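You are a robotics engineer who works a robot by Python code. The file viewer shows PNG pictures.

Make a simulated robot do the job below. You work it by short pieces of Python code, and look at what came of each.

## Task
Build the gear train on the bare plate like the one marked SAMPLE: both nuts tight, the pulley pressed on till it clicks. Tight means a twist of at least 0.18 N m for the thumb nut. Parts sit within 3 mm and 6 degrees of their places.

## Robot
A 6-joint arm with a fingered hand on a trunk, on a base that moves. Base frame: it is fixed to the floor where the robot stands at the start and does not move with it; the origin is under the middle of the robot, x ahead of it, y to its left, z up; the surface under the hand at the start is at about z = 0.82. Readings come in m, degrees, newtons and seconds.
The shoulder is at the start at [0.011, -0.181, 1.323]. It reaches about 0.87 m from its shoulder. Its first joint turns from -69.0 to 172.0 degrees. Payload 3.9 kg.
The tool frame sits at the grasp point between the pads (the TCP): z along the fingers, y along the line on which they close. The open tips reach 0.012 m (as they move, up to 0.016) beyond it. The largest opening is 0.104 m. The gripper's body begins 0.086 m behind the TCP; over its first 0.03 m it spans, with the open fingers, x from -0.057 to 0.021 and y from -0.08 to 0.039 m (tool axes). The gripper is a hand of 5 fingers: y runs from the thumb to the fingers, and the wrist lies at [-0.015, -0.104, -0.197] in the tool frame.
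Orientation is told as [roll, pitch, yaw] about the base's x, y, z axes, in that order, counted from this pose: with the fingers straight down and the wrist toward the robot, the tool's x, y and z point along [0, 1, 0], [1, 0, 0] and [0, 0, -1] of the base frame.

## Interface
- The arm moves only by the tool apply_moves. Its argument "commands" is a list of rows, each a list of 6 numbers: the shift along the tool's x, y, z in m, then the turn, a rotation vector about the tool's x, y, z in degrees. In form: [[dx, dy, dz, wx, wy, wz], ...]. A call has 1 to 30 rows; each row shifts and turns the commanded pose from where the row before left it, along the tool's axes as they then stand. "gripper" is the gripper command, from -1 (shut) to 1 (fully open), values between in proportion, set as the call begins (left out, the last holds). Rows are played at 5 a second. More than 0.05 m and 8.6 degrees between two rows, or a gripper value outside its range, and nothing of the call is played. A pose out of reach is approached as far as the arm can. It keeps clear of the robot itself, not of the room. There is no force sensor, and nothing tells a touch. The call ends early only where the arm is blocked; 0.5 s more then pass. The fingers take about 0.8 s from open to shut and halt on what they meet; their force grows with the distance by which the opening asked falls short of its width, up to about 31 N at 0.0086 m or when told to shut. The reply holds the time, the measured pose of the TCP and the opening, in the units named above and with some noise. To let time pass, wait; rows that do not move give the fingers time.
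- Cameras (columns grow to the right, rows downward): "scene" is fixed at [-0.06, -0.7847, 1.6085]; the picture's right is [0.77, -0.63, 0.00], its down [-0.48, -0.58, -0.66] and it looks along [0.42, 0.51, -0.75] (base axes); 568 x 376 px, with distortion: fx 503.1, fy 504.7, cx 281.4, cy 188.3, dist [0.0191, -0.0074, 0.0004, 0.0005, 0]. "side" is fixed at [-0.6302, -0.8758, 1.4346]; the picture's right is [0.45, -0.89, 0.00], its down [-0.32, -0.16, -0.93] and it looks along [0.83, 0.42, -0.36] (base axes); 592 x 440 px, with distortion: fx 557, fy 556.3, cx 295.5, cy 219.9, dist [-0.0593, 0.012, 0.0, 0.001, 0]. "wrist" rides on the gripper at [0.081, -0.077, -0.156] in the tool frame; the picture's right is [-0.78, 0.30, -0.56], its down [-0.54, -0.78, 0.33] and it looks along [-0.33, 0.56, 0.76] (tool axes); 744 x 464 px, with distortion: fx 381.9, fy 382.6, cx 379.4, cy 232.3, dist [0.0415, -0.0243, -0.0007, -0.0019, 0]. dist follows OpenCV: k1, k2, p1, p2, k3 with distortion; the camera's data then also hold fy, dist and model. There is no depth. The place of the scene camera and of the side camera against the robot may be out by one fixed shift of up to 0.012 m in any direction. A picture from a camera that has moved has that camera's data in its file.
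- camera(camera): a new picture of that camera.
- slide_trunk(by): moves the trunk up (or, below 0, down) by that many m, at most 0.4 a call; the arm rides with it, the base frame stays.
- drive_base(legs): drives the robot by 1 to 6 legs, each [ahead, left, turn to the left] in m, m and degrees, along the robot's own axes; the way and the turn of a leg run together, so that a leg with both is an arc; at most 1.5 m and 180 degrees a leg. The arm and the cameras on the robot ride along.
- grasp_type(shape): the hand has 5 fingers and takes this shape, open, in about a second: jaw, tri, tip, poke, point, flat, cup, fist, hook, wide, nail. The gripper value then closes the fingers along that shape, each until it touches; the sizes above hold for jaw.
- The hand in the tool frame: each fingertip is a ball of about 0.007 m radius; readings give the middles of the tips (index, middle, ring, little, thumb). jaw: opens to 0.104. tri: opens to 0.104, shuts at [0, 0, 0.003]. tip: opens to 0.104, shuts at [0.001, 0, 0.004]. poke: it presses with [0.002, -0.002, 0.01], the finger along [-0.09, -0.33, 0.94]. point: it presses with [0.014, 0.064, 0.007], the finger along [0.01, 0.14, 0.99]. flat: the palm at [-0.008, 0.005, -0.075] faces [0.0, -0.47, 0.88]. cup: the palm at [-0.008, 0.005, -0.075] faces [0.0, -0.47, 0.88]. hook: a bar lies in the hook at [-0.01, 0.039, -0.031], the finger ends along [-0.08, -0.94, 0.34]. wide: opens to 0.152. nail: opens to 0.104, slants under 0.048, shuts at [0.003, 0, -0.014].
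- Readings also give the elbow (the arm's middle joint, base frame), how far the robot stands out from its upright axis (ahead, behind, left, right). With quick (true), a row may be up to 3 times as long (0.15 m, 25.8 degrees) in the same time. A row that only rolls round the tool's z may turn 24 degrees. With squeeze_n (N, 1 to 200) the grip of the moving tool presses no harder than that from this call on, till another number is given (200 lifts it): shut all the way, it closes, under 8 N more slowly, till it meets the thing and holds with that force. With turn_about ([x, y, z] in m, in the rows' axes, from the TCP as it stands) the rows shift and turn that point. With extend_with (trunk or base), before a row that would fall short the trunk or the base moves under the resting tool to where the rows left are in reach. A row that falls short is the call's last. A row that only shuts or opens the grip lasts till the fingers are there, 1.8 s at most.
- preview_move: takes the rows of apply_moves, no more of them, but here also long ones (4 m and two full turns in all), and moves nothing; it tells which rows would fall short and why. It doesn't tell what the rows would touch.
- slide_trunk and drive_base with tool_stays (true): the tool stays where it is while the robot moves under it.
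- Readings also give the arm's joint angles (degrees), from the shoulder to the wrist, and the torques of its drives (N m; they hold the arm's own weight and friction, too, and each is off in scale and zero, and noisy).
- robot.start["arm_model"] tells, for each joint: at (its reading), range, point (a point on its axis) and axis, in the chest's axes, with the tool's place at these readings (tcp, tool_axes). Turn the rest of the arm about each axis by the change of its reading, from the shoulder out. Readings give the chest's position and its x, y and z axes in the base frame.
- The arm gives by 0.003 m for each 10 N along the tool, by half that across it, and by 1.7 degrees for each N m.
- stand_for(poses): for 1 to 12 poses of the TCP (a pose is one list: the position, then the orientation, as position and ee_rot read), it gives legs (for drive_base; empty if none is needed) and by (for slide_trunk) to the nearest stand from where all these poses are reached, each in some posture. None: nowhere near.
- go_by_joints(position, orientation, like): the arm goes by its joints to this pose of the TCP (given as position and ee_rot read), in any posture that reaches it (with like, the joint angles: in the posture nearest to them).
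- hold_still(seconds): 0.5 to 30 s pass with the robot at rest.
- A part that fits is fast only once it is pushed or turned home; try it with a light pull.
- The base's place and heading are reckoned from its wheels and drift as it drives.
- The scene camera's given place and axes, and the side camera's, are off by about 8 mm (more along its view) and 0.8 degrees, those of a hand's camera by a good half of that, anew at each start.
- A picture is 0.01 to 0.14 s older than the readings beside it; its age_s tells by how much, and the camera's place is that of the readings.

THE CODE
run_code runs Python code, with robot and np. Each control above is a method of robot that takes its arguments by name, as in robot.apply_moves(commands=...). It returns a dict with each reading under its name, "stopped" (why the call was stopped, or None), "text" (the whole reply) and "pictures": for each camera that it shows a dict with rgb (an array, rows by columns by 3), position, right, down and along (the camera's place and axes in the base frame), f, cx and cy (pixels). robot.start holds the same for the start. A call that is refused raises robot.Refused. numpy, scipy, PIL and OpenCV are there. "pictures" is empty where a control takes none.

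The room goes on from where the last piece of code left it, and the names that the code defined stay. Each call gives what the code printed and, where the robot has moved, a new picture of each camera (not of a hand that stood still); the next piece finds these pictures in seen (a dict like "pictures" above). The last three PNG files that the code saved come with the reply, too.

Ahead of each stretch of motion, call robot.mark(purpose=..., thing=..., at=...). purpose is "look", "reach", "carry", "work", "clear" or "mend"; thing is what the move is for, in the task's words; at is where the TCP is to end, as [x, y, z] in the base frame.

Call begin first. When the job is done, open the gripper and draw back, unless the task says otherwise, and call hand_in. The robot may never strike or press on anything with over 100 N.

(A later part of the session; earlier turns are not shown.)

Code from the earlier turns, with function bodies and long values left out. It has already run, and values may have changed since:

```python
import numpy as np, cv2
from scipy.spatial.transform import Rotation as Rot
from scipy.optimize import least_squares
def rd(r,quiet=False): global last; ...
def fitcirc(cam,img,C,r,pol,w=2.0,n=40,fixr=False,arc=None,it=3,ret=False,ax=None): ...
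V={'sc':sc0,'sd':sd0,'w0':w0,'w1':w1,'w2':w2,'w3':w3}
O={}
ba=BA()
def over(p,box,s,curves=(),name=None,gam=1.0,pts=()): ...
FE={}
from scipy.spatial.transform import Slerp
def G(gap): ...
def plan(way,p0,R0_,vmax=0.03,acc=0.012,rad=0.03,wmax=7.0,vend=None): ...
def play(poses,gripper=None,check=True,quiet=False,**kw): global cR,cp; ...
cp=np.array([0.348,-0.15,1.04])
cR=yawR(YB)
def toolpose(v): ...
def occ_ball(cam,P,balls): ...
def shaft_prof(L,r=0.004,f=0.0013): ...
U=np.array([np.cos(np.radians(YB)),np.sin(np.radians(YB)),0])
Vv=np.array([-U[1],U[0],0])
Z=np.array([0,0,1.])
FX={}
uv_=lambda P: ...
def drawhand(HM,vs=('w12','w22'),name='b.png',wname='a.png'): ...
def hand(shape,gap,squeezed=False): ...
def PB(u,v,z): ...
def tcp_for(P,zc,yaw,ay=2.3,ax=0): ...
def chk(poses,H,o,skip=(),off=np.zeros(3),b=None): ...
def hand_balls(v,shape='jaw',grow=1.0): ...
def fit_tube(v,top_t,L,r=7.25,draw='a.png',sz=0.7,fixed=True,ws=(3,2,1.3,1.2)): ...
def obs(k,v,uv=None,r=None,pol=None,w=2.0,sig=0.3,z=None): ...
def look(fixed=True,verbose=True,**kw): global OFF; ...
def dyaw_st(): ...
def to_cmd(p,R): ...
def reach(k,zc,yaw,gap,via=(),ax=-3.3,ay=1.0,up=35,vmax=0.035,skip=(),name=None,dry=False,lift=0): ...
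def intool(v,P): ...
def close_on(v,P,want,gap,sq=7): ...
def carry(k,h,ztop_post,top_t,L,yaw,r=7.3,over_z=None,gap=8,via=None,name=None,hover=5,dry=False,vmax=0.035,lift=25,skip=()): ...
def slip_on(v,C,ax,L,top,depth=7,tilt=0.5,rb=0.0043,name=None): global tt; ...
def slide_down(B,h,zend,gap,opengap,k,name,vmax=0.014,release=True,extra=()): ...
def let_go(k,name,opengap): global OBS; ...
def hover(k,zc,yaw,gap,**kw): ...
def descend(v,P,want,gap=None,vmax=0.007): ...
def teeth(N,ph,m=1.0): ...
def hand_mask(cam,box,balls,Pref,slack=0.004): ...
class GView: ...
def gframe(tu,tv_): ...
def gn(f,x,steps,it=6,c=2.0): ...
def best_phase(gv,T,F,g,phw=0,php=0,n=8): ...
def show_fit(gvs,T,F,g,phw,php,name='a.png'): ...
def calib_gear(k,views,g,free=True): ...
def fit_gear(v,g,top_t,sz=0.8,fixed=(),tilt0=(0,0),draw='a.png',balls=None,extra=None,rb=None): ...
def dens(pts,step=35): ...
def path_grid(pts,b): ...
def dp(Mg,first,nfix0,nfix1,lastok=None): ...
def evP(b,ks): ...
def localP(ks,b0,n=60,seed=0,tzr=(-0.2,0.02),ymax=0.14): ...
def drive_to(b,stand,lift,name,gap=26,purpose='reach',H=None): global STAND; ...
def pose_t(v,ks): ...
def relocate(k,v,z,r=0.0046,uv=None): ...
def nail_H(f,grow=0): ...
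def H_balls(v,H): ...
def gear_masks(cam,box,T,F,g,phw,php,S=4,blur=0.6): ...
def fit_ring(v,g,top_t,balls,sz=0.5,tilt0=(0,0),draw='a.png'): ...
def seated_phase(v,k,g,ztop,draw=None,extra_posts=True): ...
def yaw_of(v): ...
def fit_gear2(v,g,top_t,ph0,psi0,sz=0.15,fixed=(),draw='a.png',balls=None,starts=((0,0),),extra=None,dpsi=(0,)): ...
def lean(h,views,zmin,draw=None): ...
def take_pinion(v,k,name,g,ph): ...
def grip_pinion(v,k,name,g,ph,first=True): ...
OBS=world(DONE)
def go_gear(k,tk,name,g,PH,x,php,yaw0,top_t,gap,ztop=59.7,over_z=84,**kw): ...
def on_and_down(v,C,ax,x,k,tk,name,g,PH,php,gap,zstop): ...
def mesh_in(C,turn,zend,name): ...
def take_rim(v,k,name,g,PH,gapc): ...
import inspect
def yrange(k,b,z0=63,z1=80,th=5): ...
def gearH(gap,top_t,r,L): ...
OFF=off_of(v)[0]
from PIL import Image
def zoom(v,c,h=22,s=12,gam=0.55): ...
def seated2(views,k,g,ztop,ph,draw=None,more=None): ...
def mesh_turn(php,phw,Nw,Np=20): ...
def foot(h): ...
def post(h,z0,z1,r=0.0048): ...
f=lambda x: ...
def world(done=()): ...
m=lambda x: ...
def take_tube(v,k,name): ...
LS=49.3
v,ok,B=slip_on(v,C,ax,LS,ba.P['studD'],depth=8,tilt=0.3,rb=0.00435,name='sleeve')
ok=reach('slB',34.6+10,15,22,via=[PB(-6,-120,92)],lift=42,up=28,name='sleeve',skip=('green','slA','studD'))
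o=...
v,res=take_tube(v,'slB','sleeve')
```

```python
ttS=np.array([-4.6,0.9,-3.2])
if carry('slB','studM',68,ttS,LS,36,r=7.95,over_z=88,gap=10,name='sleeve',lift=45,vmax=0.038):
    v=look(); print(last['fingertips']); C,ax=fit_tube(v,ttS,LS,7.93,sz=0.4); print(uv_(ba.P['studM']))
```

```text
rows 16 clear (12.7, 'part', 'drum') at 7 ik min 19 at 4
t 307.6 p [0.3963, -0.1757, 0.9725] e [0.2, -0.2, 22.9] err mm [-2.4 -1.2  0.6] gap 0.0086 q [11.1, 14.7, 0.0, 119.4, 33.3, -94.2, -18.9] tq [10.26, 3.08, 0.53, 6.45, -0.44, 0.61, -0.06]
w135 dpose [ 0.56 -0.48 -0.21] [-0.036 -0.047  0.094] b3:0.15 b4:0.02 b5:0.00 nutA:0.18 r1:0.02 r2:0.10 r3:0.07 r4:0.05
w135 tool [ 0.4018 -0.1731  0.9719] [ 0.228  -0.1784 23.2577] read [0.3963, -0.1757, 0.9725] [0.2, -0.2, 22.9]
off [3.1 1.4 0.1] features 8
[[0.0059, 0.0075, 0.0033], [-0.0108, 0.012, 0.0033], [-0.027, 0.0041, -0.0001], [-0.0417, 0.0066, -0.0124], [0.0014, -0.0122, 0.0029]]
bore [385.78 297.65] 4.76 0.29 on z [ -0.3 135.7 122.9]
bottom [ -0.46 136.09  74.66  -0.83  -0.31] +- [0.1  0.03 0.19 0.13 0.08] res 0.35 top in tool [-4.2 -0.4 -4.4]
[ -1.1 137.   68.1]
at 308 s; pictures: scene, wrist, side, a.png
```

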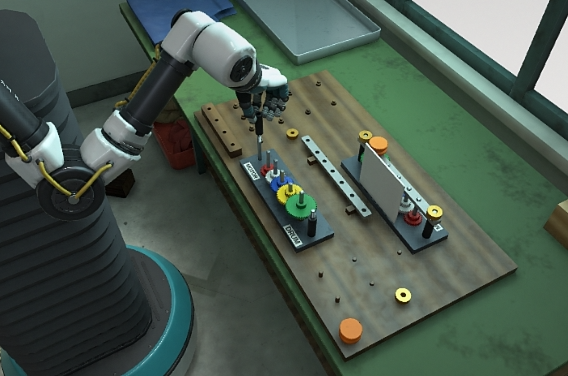

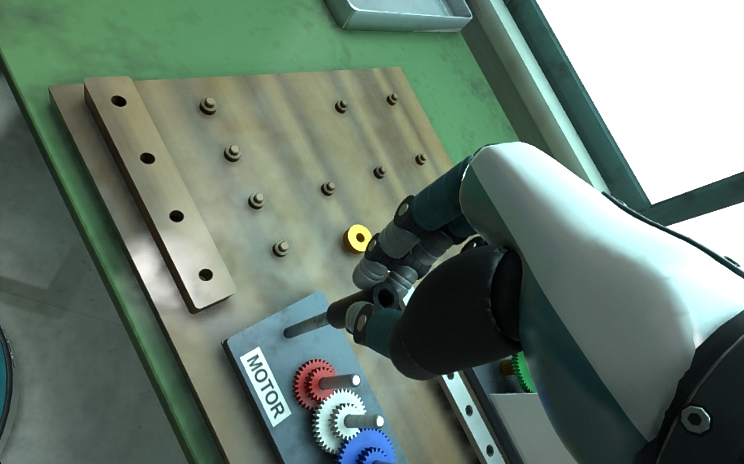

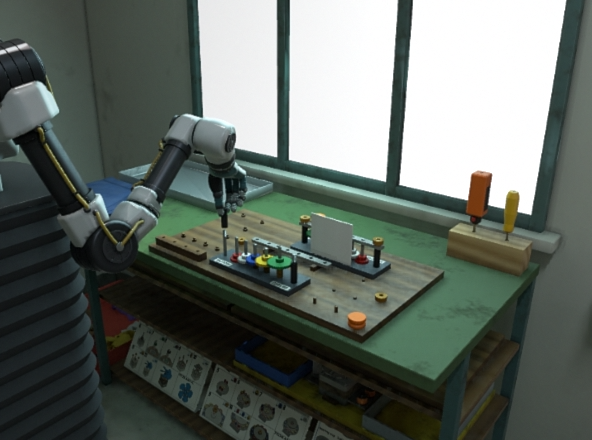

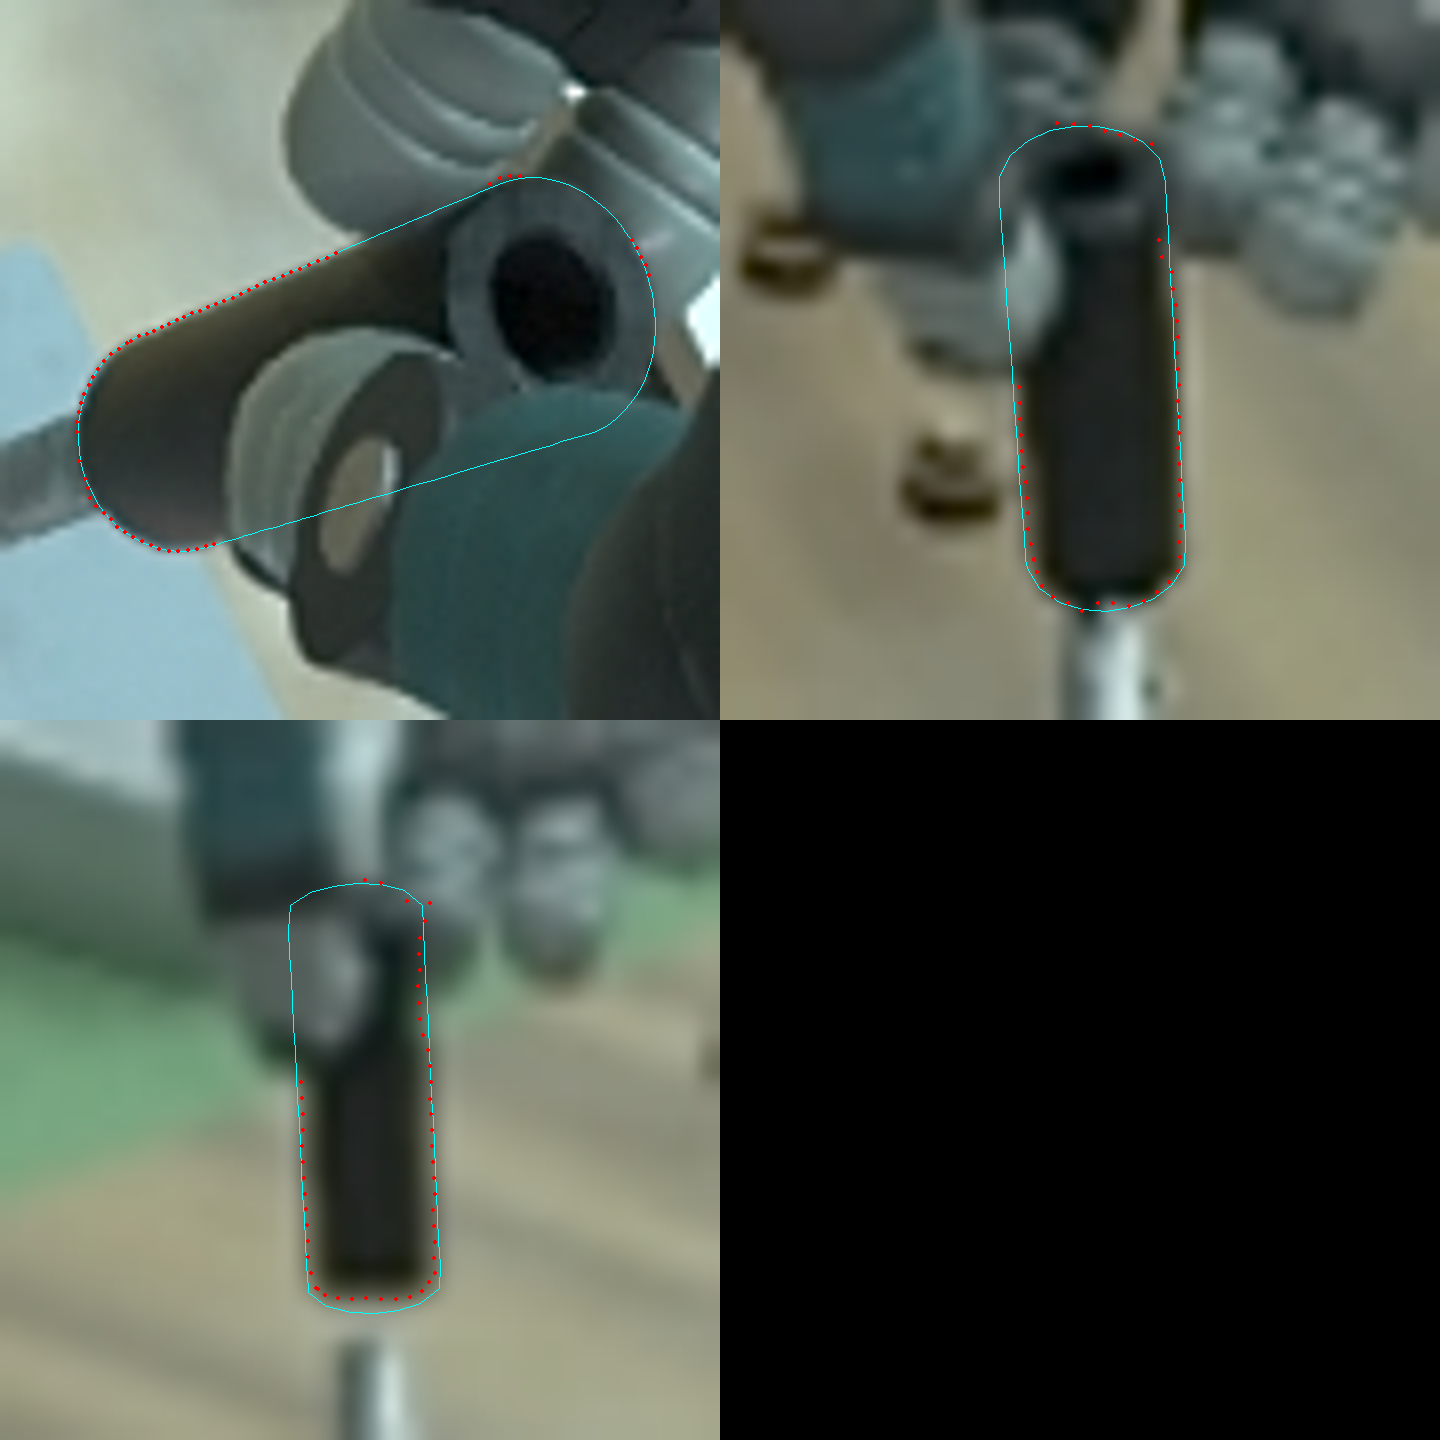

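```python
for L_ in (49.3,48.5,47.7): fit_tube(v,ttS,L_,7.93,sz=0.4,draw=None)
for L_ in (49.3,48.5,47.7): fit_tube('w128',np.array([-3.5,1.3,-2.9]),L_,7.93,sz=0.4,draw=None)
C,ax=fit_tube(v,ttS,48.5,7.93,sz=0.4,draw=None)
```

```text
bore [385.78 297.65] 4.76 0.29 on z [ -0.3 135.7 122.9]
bottom [ -0.46 136.09  74.66  -0.83  -0.31] +- [0.1  0.03 0.19 0.13 0.08] res 0.35 top in tool [-4.2 -0.4 -4.4]
bore [385.78 297.65] 4.76 0.29 on z [ -0.3 135.7 122.9]
bottom [ -0.65 136.11  74.95  -0.17  -0.42] +- [0.09 0.04 0.17 0.14 0.09] res 0.35 top in tool [-4.5 -0.1 -3.9]
bore [385.78 297.65] 4.76 0.29 on z [ -0.3 135.7 122.9]
bottom [ -0.87 136.14  75.31   0.5   -0.54] +- [0.09 0.04 0.15 0.14 0.09] res 0.36 top in tool [-4.8  0.2 -3.4]
bore [385.03 294.8 ] 4.22 0.31 on z [ -0.  -79.9 122.4]
bottom [ -1.28 -80.38  73.33   1.56   0.19] +- [0.05 0.07 0.14 0.1  0.14] res 0.38 top in tool [-4.4  1.7 -3.2]
bore [385.03 294.8 ] 4.22 0.31 on z [ -0.  -79.9 122.4]
bottom [ -1.41 -80.18  73.73   1.98  -0.46] +- [0.05 0.07 0.13 0.1  0.16] res 0.39 top in tool [-4.7  1.9 -2.8]
bore [385.03 294.8 ] 4.22 0.31 on z [ -0.  -79.9 122.4]
bottom [ -1.5  -80.05  73.94   2.42  -1.08] +- [0.06 0.08 0.16 0.12 0.22] res 0.39 top in tool [-5.   2.3 -2.2]
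bore [385.78 297.65] 4.76 0.29 on z [ -0.3 135.7 122.9]
bottom [ -0.65 136.11  74.95  -0.17  -0.42] +- [0.09 0.04 0.17 0.14 0.09] res 0.35 top in tool [-4.5 -0.1 -3.9]
at 308 s; pictures: none, as the robot has not moved
```

```python
v,ok,B=slip_on(v,C,ax,48.5,ba.P['studM'],depth=8,tilt=0.3,rb=0.00445,name='sleeve'); print(ok)
if ok:
    v=slide_down(B,'studM',1.2,10,22,'slB','sleeve',extra=('studM',))
    v=look(fixed=False); over(V[v],(290,230,450,360),7,[],'b.png',gam=0.6)
    o=fitcirc(ba.cam(v),V[v],PB(-1.1,137,49),0.0079,-1,w=3,n=40); print(o and (o[0],o[1],o[2],uv_(o[4])))
```

```text
w136 tool [ 0.4005 -0.1714  0.9565] [ 0.0707  0.2845 23.2382] read [0.3959, -0.1734, 0.9562] [0.1, 0.2, 22.8]
off [ 2.   2.1 -0.5] features 8
bore px [385.7813 297.6478] [385.5531 297.5058] bottom now [ -2.4 137.2  59.7] [[0.0059, 0.0075, 0.0033], [-0.0108, 0.012, 0.0033], [-0.027, 0.0041, -0.0001], [-0.0417, 0.0066, -0.0124], [0.0014, -0.0122, 0.0029]]
True
rows 7 clear (26.0, 'little', 'h1') at 6 ik min 19 at 6
rows 7 clear (27.0, 'thumb', 'h1') at 6 ik min 19 at 6
t 310.7 p [0.3967, -0.1742, 0.8997] e [0.1, 0.2, 22.7] err mm [-2.3 -0.5  1.2] gap 0.0085 q [6.6, 11.3, 0.0, 111.0, 29.6, -83.9, -26.1] tq [8.77, 3.06, 0.25, 6.86, -0.07, 0.84, 0.01]
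w137 tool [ 0.402  -0.1714  0.8989] [ 0.0495  0.3155 23.222 ] read [0.3967, -0.1742, 0.8997] [0.1, 0.2, 22.7]
off [3.1 2.3 0.4] features 7
top now [ -0.9 137.5  50.5] [383.2586 299.1148] [[0.0059, 0.0075, 0.0033], [-0.0108, 0.0117, 0.0044], [-0.027, 0.0041, -0.0001], [-0.0417, 0.0066, -0.0124], [-0.0001, -0.0133, 0.002]]
w138 dpose [ 0.77 -0.34  0.09] [ 0.014 -0.005  0.068] b3:0.07 b4:0.05 studM:0.02 r1:0.10 r2:0.07 r3:0.09 r4:0.03
w138 tool [ 0.4024 -0.1711  0.899 ] [ 0.0403  0.2821 23.2275] read [0.3971, -0.1739, 0.8999] [0.1, 0.1, 22.8]
off [3.5 2.6 0.5] features 7
(array([384.7643, 299.4047]), np.float64(0.00795418754100627), 0.4950096406098635, array([ -0.5, 137.3,  49.1]))
at 312 s; pictures: scene, wrist, side, b.png
```

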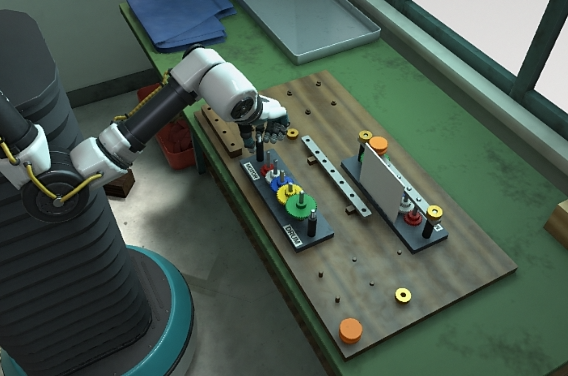

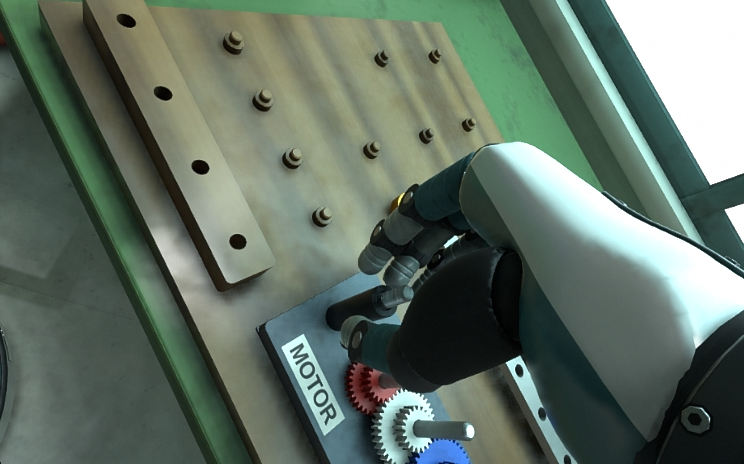

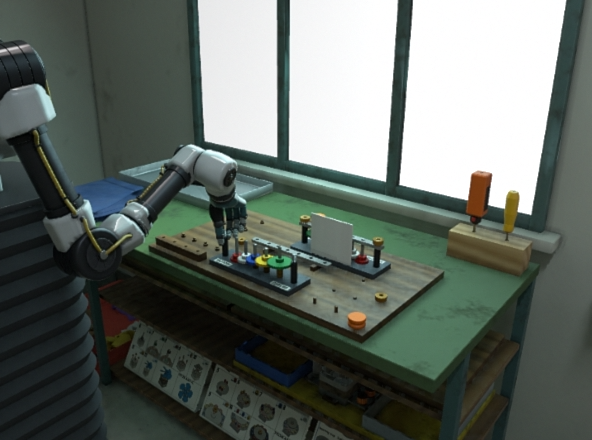

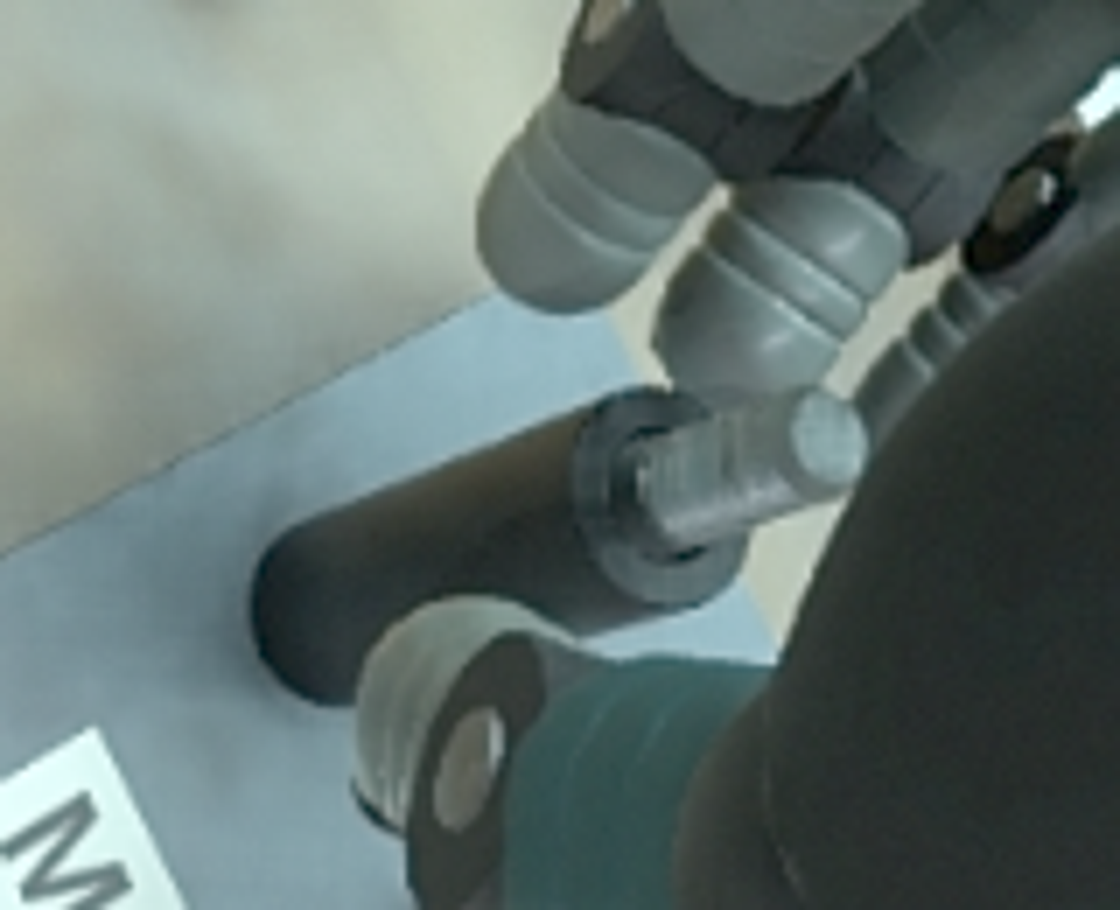

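```python
vs_all=['w124','w125','w128','w129','w130','w131','w135','w136','w138']
def visible(vv,P,grow=2):
    c=ba.cam(vv); p=c.proj(P)
    return (P-c.t)@c.R[:,2]>0.05 and 15<p[0]<729 and 15<p[1]<449 and not occ_ball(c,P[None],hand_balls(vv,grow=grow+4))[0]
TOP={}
for h,zmin in (('h1',20),('h2',28),('h3',36),('h4',43)):
    vs=[vv for vv in vs_all if visible(vv,foot(h)+0.06*Z)]; print(h,vs)
    for vv in vs: lean(h,[vv],zmin)
    TOP[h]=lean(h,vs,zmin,draw='a.png' if h=='h4' else None)
print(FE['b1'],FE['b0'],FE['b5'],FE['studD'],FE['drum'])
for k in ('b0','b1','b2','b3','b4','b5','b6'):
    rs=[]
    for vv in ('w115','w119','w120','w122','w124','w128','w129','w131'):
        if visible(vv,ba.P[k]):
            o=fitcirc(ba.cam(vv),V[vv],ba.P[k],FE[k][0],1,w=2,n=32)
            if o: rs.append(round(o[1]*1e3,2))
    print(k,uv_(ba.P[k]),rs)
Image.fromarray(np.hstack([zoom('w131',ba.cam('w131').proj(ba.P['b3']),18),zoom('w115',ba.cam('w115').proj(ba.P['b0']),18),zoom('w131',ba.cam('w131').proj(ba.P['b6']),18)])).save('b.png')
```

```text
h1 ['w124', 'w135']
h1 top offset [-0.85 -0.48 59.91] [0.07 0.05 0.09]
h1 top offset [-1.04  0.14 59.89] [0.11 0.07 0.09]
h1 top offset [-0.49 -0.23 59.38] [0.05 0.03 0.08]
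h2 ['w124', 'w128', 'w129', 'w135', 'w136', 'w138']
h2 top offset [ 1.3   0.31 59.88] [0.09 0.03 0.09]
h2 top offset [ 1.17  0.1  59.88] [0.05 0.05 0.1 ]
h2 top offset [ 1.29  0.18 59.87] [0.05 0.04 0.1 ]
h2 top offset [ 0.99  0.76 59.9 ] [0.12 0.1  0.09]
h2 top offset [ 0.95  0.97 59.9 ] [0.1  0.09 0.09]
h2 top offset [ 1.18  1.   59.91] [0.1  0.08 0.09]
h2 top offset [ 1.64  0.45 59.13] [0.03 0.02 0.06]
h3 ['w124', 'w128', 'w129', 'w130', 'w131']
h3 top offset [-1.33  1.65 59.87] [0.08 0.03 0.1 ]
h3 top offset [-1.49  1.47 59.89] [0.07 0.05 0.09]
h3 top offset [-1.49  1.48 59.9 ] [0.06 0.04 0.09]
h3 top offset [-1.3   1.24 59.9 ] [0.06 0.06 0.09]
h3 top offset [-1.28  1.22 59.9 ] [0.07 0.06 0.09]
h3 top offset [-1.44  1.61 59.85] [0.04 0.02 0.08]
h4 ['w124', 'w128', 'w129', 'w130', 'w131']
h4 top offset [-1.8   1.13 59.9 ] [0.11 0.05 0.09]
h4 top offset [-2.82  1.41 59.9 ] [0.07 0.06 0.09]
h4 top offset [-2.69  1.49 59.9 ] [0.07 0.06 0.09]
h4 top offset [-2.55  1.55 59.9 ] [0.06 0.03 0.09]
h4 top offset [-2.6   1.56 59.89] [0.06 0.03 0.09]
h4 top offset [-2.65  1.54 59.95] [0.04 0.02 0.09]
(0.0044, 1) (0.0044, 1) (0.0044, 1) (0.0031, -1) (0.0027, -1)
b0 [112.1 136.5   6.1] [np.float64(4.45), np.float64(4.49), np.float64(4.52)]
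b1 [112.5  95.5   6. ] [np.float64(4.48), np.float64(4.48), np.float64(4.52), np.float64(4.53), np.float64(4.53), np.float64(4.52)]
b2 [112.8  66.5   6. ] [np.float64(4.41), np.float64(4.43), np.float64(4.52), np.float64(4.49), np.float64(4.47), np.float64(4.5), np.float64(4.57)]
b3 [113.1  34.5   6. ] [np.float64(4.44), np.float64(4.44), np.float64(4.46), np.float64(4.54), np.float64(4.5), np.float64(4.48), np.float64(4.53)]
b4 [113.5  -0.6   6. ] [np.float64(4.46), np.float64(4.49), np.float64(4.5), np.float64(4.48), np.float64(4.49), np.float64(4.53), np.float64(4.55)]
b5 [113.7 -38.6   6. ] [np.float64(4.48), np.float64(4.46), np.float64(4.52), np.float64(4.5), np.float64(4.52)]
b6 [114.  -79.7   6. ] [np.float64(4.5), np.float64(4.51), np.float64(4.49)]
at 312 s; pictures: a.png, b.png
```

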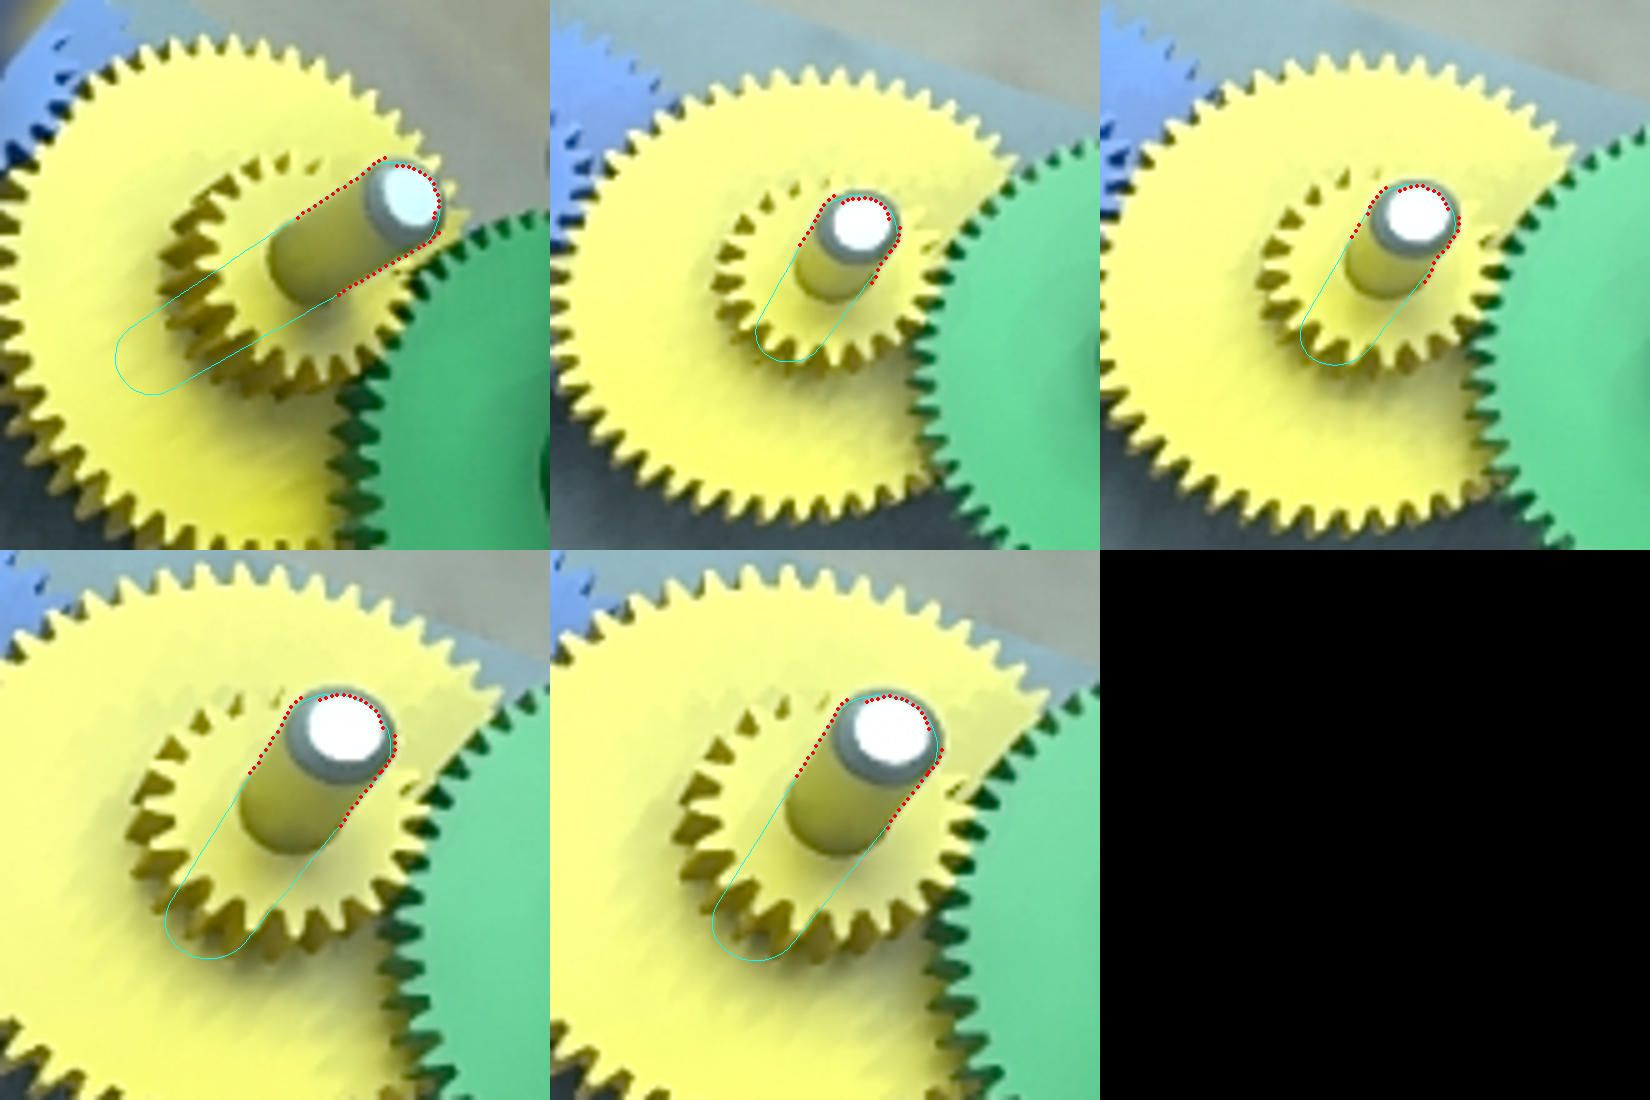

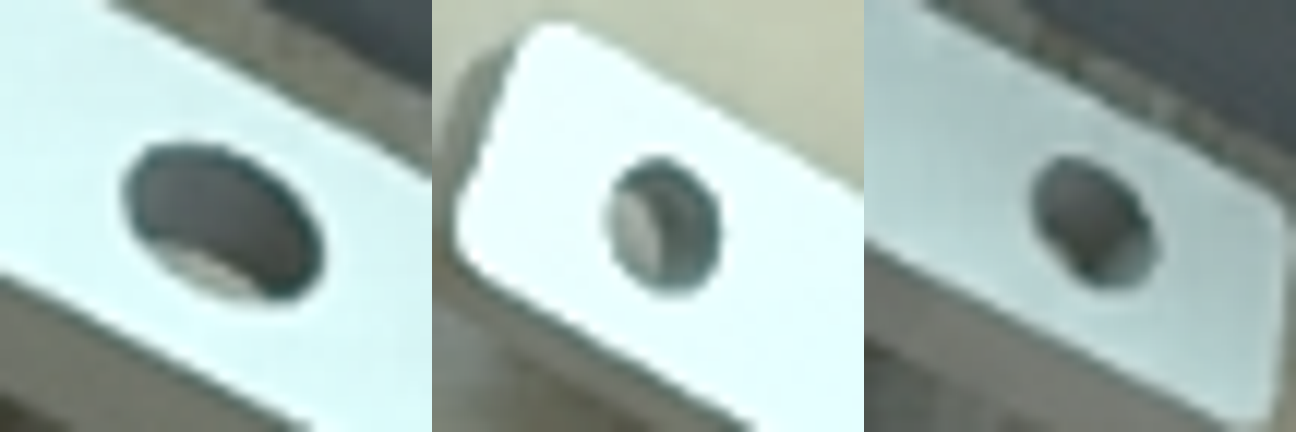

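```python
def top_faces(views,hs=('h1','h2','h3','h4'),init=None):
    out={}
    for h in hs:
        P0=(init or TOP)[h]; L_=[]
        for vv in views:
            if not visible(vv,P0): continue
            o=fitcirc(ba.cam(vv),V[vv],P0,0.0030,-1,w=2.0,n=32)
            if o and o[2]<0.5 and 0.0025<o[1]<0.0035 and o[3]>15:
                L_.append((vv,o[0])); print(h,vv,np.round(uv_(o[4])-uv_(foot(h)),2),'r %.2f rms %.2f s %.0f'%(o[1]*1e3,o[2],o[3]))
        if L_:
            f=lambda y:np.r_[np.concatenate([ba.cam(vv).proj(PB(*y))-p for vv,p in L_])/0.2,(y[2]-59.8)/0.3]
            y=least_squares(f,uv_(P0)).x; out[h]=PB(*y); print('  ->',h,np.round(y-uv_(foot(h)),2))
    return out
TOP2=top_faces(['w119','w120','w122']+vs_all)
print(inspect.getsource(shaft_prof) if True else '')
```

```text
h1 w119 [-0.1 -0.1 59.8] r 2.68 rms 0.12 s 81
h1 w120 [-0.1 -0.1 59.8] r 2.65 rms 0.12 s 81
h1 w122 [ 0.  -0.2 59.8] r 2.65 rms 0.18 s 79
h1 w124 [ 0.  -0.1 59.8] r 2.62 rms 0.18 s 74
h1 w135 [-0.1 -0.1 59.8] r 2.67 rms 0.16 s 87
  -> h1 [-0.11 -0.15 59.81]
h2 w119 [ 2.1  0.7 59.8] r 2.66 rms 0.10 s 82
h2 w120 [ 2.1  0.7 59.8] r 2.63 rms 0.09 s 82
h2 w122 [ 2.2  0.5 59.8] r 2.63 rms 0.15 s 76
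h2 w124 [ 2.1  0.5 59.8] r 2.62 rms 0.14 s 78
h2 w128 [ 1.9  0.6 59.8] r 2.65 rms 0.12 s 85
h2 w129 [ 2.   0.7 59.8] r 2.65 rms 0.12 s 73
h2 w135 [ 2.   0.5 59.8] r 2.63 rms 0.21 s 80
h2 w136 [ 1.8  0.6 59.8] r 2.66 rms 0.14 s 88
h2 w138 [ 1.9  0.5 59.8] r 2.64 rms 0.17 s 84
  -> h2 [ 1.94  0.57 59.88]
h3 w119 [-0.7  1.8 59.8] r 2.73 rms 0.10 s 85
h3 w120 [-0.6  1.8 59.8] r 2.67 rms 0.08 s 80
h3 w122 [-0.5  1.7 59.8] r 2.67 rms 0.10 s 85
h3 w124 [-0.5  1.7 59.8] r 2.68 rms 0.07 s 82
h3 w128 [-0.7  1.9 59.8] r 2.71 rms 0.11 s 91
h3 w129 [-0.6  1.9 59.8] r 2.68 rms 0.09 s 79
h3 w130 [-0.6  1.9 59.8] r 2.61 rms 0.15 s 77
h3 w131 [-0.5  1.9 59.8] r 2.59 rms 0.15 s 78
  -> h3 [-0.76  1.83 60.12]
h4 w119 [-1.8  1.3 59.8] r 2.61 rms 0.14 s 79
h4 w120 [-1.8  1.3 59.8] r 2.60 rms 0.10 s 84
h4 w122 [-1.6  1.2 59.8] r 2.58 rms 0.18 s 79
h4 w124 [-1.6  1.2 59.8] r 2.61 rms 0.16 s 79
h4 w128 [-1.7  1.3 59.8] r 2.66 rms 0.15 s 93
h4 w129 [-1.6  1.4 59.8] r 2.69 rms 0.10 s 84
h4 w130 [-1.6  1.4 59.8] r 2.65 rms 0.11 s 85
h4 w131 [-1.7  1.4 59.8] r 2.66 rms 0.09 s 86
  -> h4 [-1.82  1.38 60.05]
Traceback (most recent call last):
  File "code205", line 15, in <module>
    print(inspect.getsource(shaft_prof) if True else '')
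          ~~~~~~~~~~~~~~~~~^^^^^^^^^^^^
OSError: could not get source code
at 312 s; pictures: none, as the robot has not moved
```

```python
for i,h in enumerate(('h1','h2','h3','h4')):
    k='T%d'%(i+1); FE[k]=(0.00265,-1); ba.P[k]=TOP2[h].copy()
    for vv in ['w119','w120','w122']+vs_all:
        if visible(vv,ba.P[k]):
            o=fitcirc(ba.cam(vv),V[vv],ba.P[k],0.00265,-1,w=1.5,n=32)
            if o and o[2]<0.3: O[(k,vv)]=o[0]; ba.sig[(k,vv)]=0.25
ba.solve(0)
print({k:uv_(ba.P[k]) for k in ('T1','T2','T3','T4','studM','studD','drum')})
# bottom of holes
for vv,k in (('w115','b0'),('w131','b3'),('w119','b3'),('w119','b4'),('w128','b4')):
    cam=ba.cam(vv); P=ba.P[k]; pts=[]
    for dz in (0,6,8): pts.append(np.array([cam.proj(P-dz*1e-3*Z+0.0045*(np.cos(a)*U+np.sin(a)*Vv)) for a in np.linspace(0,6.3,60)]))
    print(vv,k,np.round(cam.proj(P),1),np.round(cam.proj(P-0.008*Z)-cam.proj(P),1))
import cv2
def zoomo(vv,P,curves,h=18,s=14,gam=0.7):
    cam=ba.cam(vv); c=cam.proj(P); im=zoom(vv,c,h,s,gam).copy(); x0,y0=int(c[0]-h),int(c[1]-h)
    for cu,col in curves:
        for Q in cu:
            p=(cam.proj(Q)-[x0,y0]+0.5)*s; cv2.circle(im,(int(p[0]),int(p[1])),1,col,-1)
    return im
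circ=lambda P,r,n=70:[P+r*1e-3*(np.cos(a)*U+np.sin(a)*Vv) for a in np.linspace(0,6.28,n)]
Image.fromarray(np.hstack([zoomo(vv,ba.P[k],[(circ(ba.P[k],4.5),(255,0,0)),(circ(ba.P[k]-0.008*Z,4.5),(0,0,255))]) for vv,k in (('w115','b0'),('w131','b3'),('w128','b3'))])).save('a.png')
def bar_curves(b0,b6,w=9,e=11,t=8):
    d=(b0-b6)/np.linalg.norm(b0-b6); n=np.cross(d,Z); n/=np.linalg.norm(n); up=np.cross(n,d); out=[]
    for dz,col in ((0,(255,0,0)),(t,(0,0,255))):
        cs=[b0+(e*d+w*n-dz*up)*1e-3,b0+(e*d-w*n-dz*up)*1e-3,b6+(-e*d-w*n-dz*up)*1e-3,b6+(-e*d+w*n-dz*up)*1e-3]
        out.append(([a+(b-a)*s for a,b in zip(cs,cs[1:]+cs[:1]) for s in np.linspace(0,1,int(np.linalg.norm(b-a)*1500))],col))
    return out
bc=bar_curves(ba.P['b0'],ba.P['b6'])
Image.fromarray(np.hstack([zoomo(vv,ba.P[k],bc,h=36,s=7) for vv,k in (('w115','b0'),('w119','b0'),('w131','b6'))])).save('b.png')
```

```text
he [2.24  5.29  1.43  0.246 0.101 0.002] +- [0.13  0.13  0.22  0.02  0.02  0.022]
{'T1': array([-0.9, 95.9, 59.9]), 'T2': array([ 1.3, 67.7, 60. ]), 'T3': array([-1. , 36.9, 60. ]), 'T4': array([-1.8,  1.4, 60. ]), 'studM': array([ -1.1, 137. ,  68.1]), 'studD': array([  0.7, -79.2,  68.1]), 'drum': array([  0.4, -38.2,  76. ])}
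w115 b0 [363.9 300.4] [-5.2  2. ]
w131 b3 [204.2  74.2] [-2.8  8.7]
w119 b3 [278. 174.] [-3.6  4.5]
w119 b4 [313.5 202.1] [-4.1  3.8]
w128 b4 [232.8 157.4] [-2.7  5. ]
at 312 s; pictures: a.png, b.png
```

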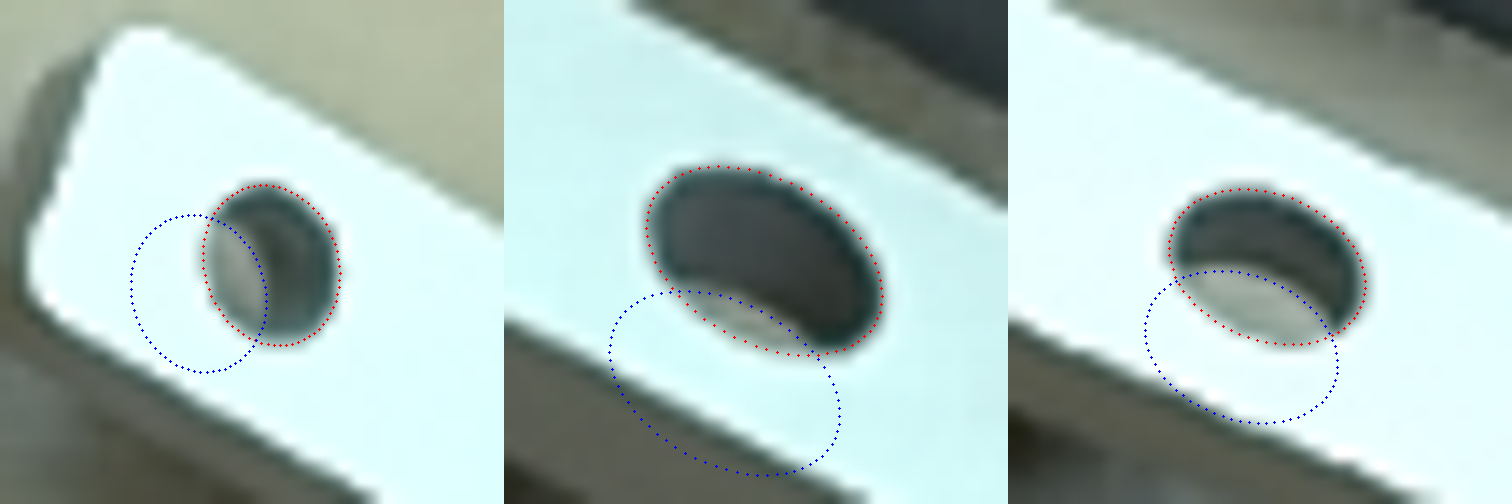

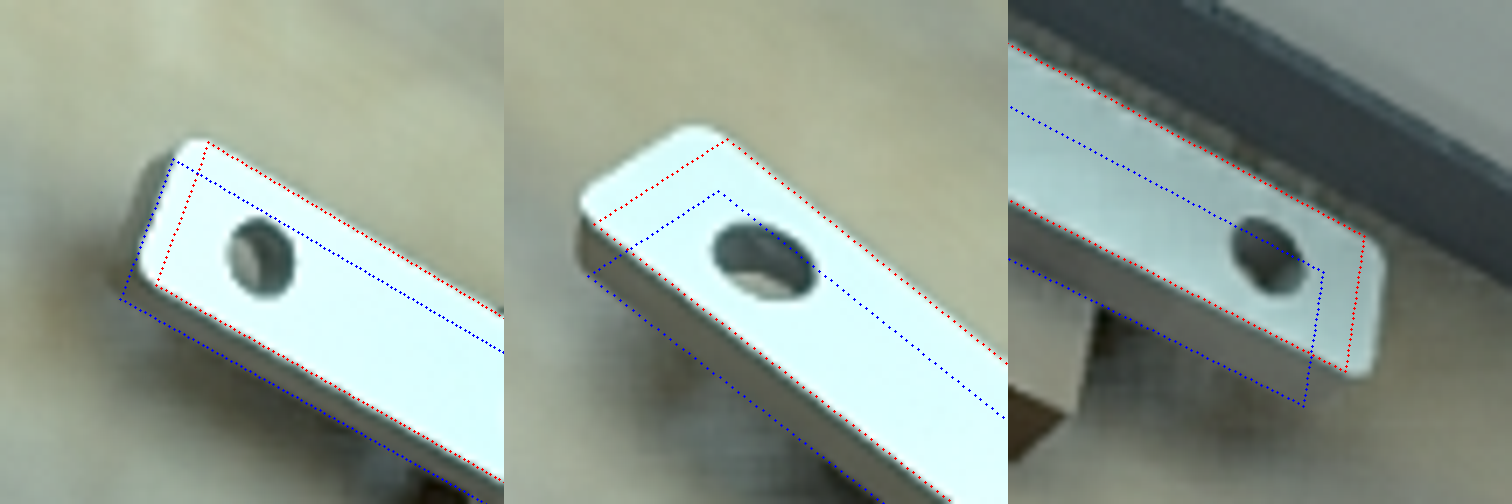

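```python
BH=np.array([(ba.P['b%d'%i]-ba.P['b6'])@((ba.P['b0']-ba.P['b6'])/np.linalg.norm(ba.P['b0']-ba.P['b6'])) for i in range(7)])*1e3
BH=BH-BH[0]/2; print(np.round(BH,2))
PH_=[uv_(ba.P[k]) for k in ('studM','h1','h2','h3','h4','drum','studD')]; print(np.round(np.array([p[1] for p in PH_])-(PH_[0][1]+PH_[6][1])/2,2))
bC=(ba.P['b0']+ba.P['b6'])/2; d=ba.P['b0']-ba.P['b6']; yawB=np.degrees(np.arctan2(-d@U,d@Vv)); print(uv_(bC),yawB)
pg,Rg=to_cmd(*tcp_for(bC,2+15,yawB+5,ay=-0.3,ax=-1.5))
sl=Slerp([0,1],Rot.from_matrix([cR,Rg]))
poses=plan([(cp+0.04*Z,cR),(to_cmd(PB(45,115,88),Rg)[0],sl(0.4).as_matrix()),(pg+0.035*Z,Rg),(pg,Rg)],cp,cR,vmax=0.033,acc=0.007,rad=0.03)
c,m=chk(poses,hand('jaw',30),OBS,skip=('board','bench','slB','studM'),off=OFF); chk(poses[:4],hand('jaw',26),{k:OBS[k] for k in ('slB','studM')},off=OFF)
if c>2 and m>5:
    robot.mark(purpose='reach',thing='bridge',at=[float(a) for a in pg]); play(poses,gripper=G(0.030))
    v=look(); print(intool(v,bC),yaw_of(v),[k for k,vv in O if vv==v])
```

```text
[ 108.1    67.09   38.07    6.04  -29.02  -67.07 -108.1 ]
[ 108.1   67.1   38.2    6.2  -28.9  -67.1 -108.1]
[113.1  28.4   6. ] 0.49410377860467236
rows 13 clear (-11.1, 'little', 'screen') at 10 ik min 19 at 0
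rows 4 clear (4.1, 'thumb', 'slB') at 0 ik min 19 at 0
at 312 s; pictures: none, as the robot has not moved
```

```python
H30=hand('jaw',30)
for k,a in H30.items(): print(k,np.round(a[::max(1,len(a)//6)],0).tolist())
print({k:uv_(ba.P[k]) for k in ba.P if k.startswith('sc') or k.startswith('S')})
def tri_px(obs_):
    f=lambda y:np.concatenate([ba.cam(vv).proj(PB(*y))-np.array(p) for vv,p in obs_]); r=least_squares(f,[150,0,90]); return np.round(r.x,1),np.round(r.fun,1)
Image.fromarray(np.vstack([np.hstack([zoom('w128',(308,44),14,10),zoom('w129',(314,27),14,10),zoom('w124',(505,26),14,10),zoom('w120',(446,81),14,10),zoom('w119',(413,118),14,10)]),
 np.hstack([zoom('w128',(446,132),14,10),zoom('w129',(458,124),14,10),zoom('w124',(621,163),14,10),zoom('w131',(523,74),14,10),zoom('w125',(529,58),14,10)])])).save('a.png')
```

```text
thumb [[0.0, -22.0, 2.0, 8.0], [1.0, -29.0, -15.0, 8.0], [2.0, -32.0, -24.0, 9.0], [3.0, -35.0, -38.0, 11.0], [3.0, -36.0, -47.0, 11.0], [3.0, -35.0, -61.0, 12.0], [4.0, -34.0, -74.0, 13.0], [4.0, -33.0, -88.0, 14.0]]
index [[6.0, 21.0, 4.0, 6.0], [7.0, 29.0, -11.0, 8.0], [7.0, 33.0, -22.0, 8.0], [8.0, 36.0, -32.0, 8.0], [9.0, 33.0, -45.0, 8.0], [9.0, 29.0, -58.0, 9.0], [10.0, 26.0, -71.0, 9.0]]
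middle [[-11.0, 21.0, 4.0, 6.0], [-11.0, 29.0, -11.0, 8.0], [-10.0, 33.0, -22.0, 8.0], [-10.0, 36.0, -32.0, 8.0], [-10.0, 33.0, -45.0, 8.0], [-9.0, 29.0, -58.0, 9.0], [-9.0, 26.0, -71.0, 9.0]]
ring [[-28.0, 22.0, 0.0, 6.0], [-28.0, 30.0, -15.0, 8.0], [-28.0, 33.0, -26.0, 8.0], [-28.0, 36.0, -36.0, 8.0], [-28.0, 32.0, -49.0, 8.0], [-28.0, 29.0, -62.0, 9.0], [-28.0, 25.0, -75.0, 9.0]]
little [[-42.0, 23.0, -14.0, 6.0], [-43.0, 29.0, -24.0, 7.0], [-43.0, 31.0, -29.0, 8.0], [-44.0, 34.0, -40.0, 8.0], [-44.0, 36.0, -50.0, 8.0], [-45.0, 34.0, -55.0, 8.0], [-45.0, 29.0, -65.0, 9.0], [-46.0, 25.0, -75.0, 9.0]]
palm [[-46.0, -49.0, -118.0, 12.0], [-39.0, -11.0, -97.0, 12.0], [-25.0, -49.0, -118.0, 12.0], [-18.0, -11.0, -97.0, 12.0], [-4.0, -49.0, -118.0, 12.0], [3.0, -11.0, -97.0, 12.0]]
wrist [[-15.0, -55.0, -132.0, 36.0], [-15.0, -62.0, -141.0, 38.0], [-15.0, -69.0, -151.0, 39.0], [-15.0, -76.0, -160.0, 41.0], [-15.0, -83.0, -169.0, 43.0], [-15.0, -90.0, -178.0, 45.0], [-15.0, -97.0, -188.0, 46.0], [-15.0, -104.0, -197.0, 48.0]]
cam [[81, -77, -156, 22]]
{'SnutD': array([186.2,  38.8,  70.4]), 'SnutM': array([ 185.9, -177. ,   70.4]), 'Spul': array([186.7,  -1. ,  80.5]), 'Ss1': array([ 186.4, -136. ,   57.9]), 'Ss2': array([ 186.4, -107. ,   58. ]), 'SplNR': array([ 146.5, -193.2,   -1.9]), 'SplNL': array([147. ,  53.9,   3.6])}
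at 312 s; pictures: a.png
```

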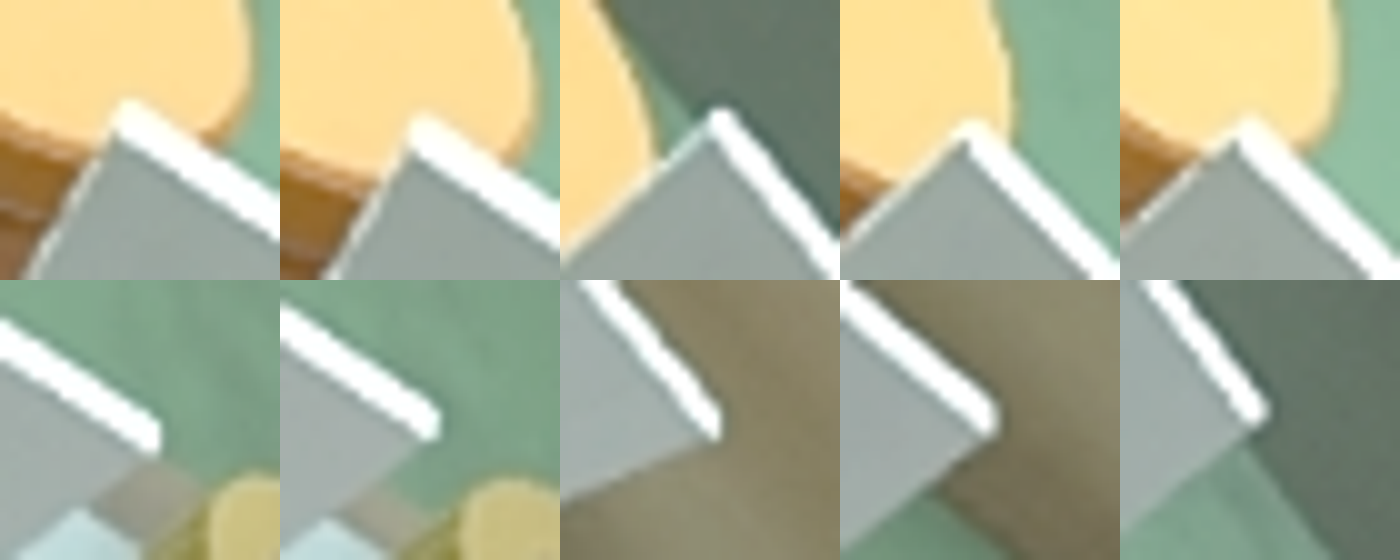

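```python
def zp_(c,pz,h=14,s=10): return (int(c[0]-h)+pz[0]/s-0.5,int(c[1]-h)+pz[1]/s-0.5)
A_=[('w128',zp_((308,44),(115,128))),('w129',zp_((314,27),(408-280,143))),('w124',zp_((505,26),(712-560,120))),('w120',zp_((446,81),(965-840,135))),('w119',zp_((413,118),(1237-1120,136)))]
B_=[('w128',zp_((446,132),(152,452-280))),('w129',zp_((458,124),(428-280,442-280))),('w124',zp_((621,163),(712-560,438-280))),('w131',zp_((523,74),(987-840,436-280))),('w125',zp_((529,58),(1250-1120,427-280)))]
print(tri_px(A_),tri_px(B_))
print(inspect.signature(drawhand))
def hand_over(vv,which,H,h=45,s=10):
    cam=ba.cam(('sc','sd')[which]) if which is not None else ba.cam(vv); im0=FX[vv][which] if which is not None else V[vv]
    tp,tR=toolpose(vv); c=cam.proj(tp-tR[:,2]*0.035) ; im=zoom(im0,c,h,s,0.7).copy(); x0,y0=int(c[0]-h),int(c[1]-h)
    for k in ('thumb','index','middle','ring','little'):
        for b in H[k][::2]:
            P=tp+tR@(b[:3]*1e-3); p=(cam.proj(P)-[x0,y0]+0.5)*s; r=b[3]*1e-3*530/((P-cam.t)@cam.R[:,2])*s
            cv2.circle(im,(int(p[0]),int(p[1])),int(r),(255,0,0) if k in('little','ring') else (0,255,255),1)
    return im
print([(vv,round(yaw_of(vv)),V[vv]['rd']['finger_gap']) for vv in ('w132','w135','w138','w125','w116') ],[vv for vv in ('w132','w135','w138','w125','w116') if vv in FX])
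Image.fromarray(np.hstack([hand_over('w132',0,hand('jaw',22),h=40,s=9),hand_over('w132',1,hand('jaw',22),h=40,s=9)])).save('a.png')
```

```text
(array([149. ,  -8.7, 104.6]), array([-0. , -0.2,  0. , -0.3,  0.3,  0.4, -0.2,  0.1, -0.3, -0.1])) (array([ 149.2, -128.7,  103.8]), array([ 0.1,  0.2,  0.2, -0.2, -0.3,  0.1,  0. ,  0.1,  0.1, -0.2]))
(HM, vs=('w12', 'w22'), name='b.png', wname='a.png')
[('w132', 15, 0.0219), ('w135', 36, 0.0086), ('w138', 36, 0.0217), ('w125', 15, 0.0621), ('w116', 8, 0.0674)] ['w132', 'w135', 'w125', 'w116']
at 312 s; pictures: a.png
```

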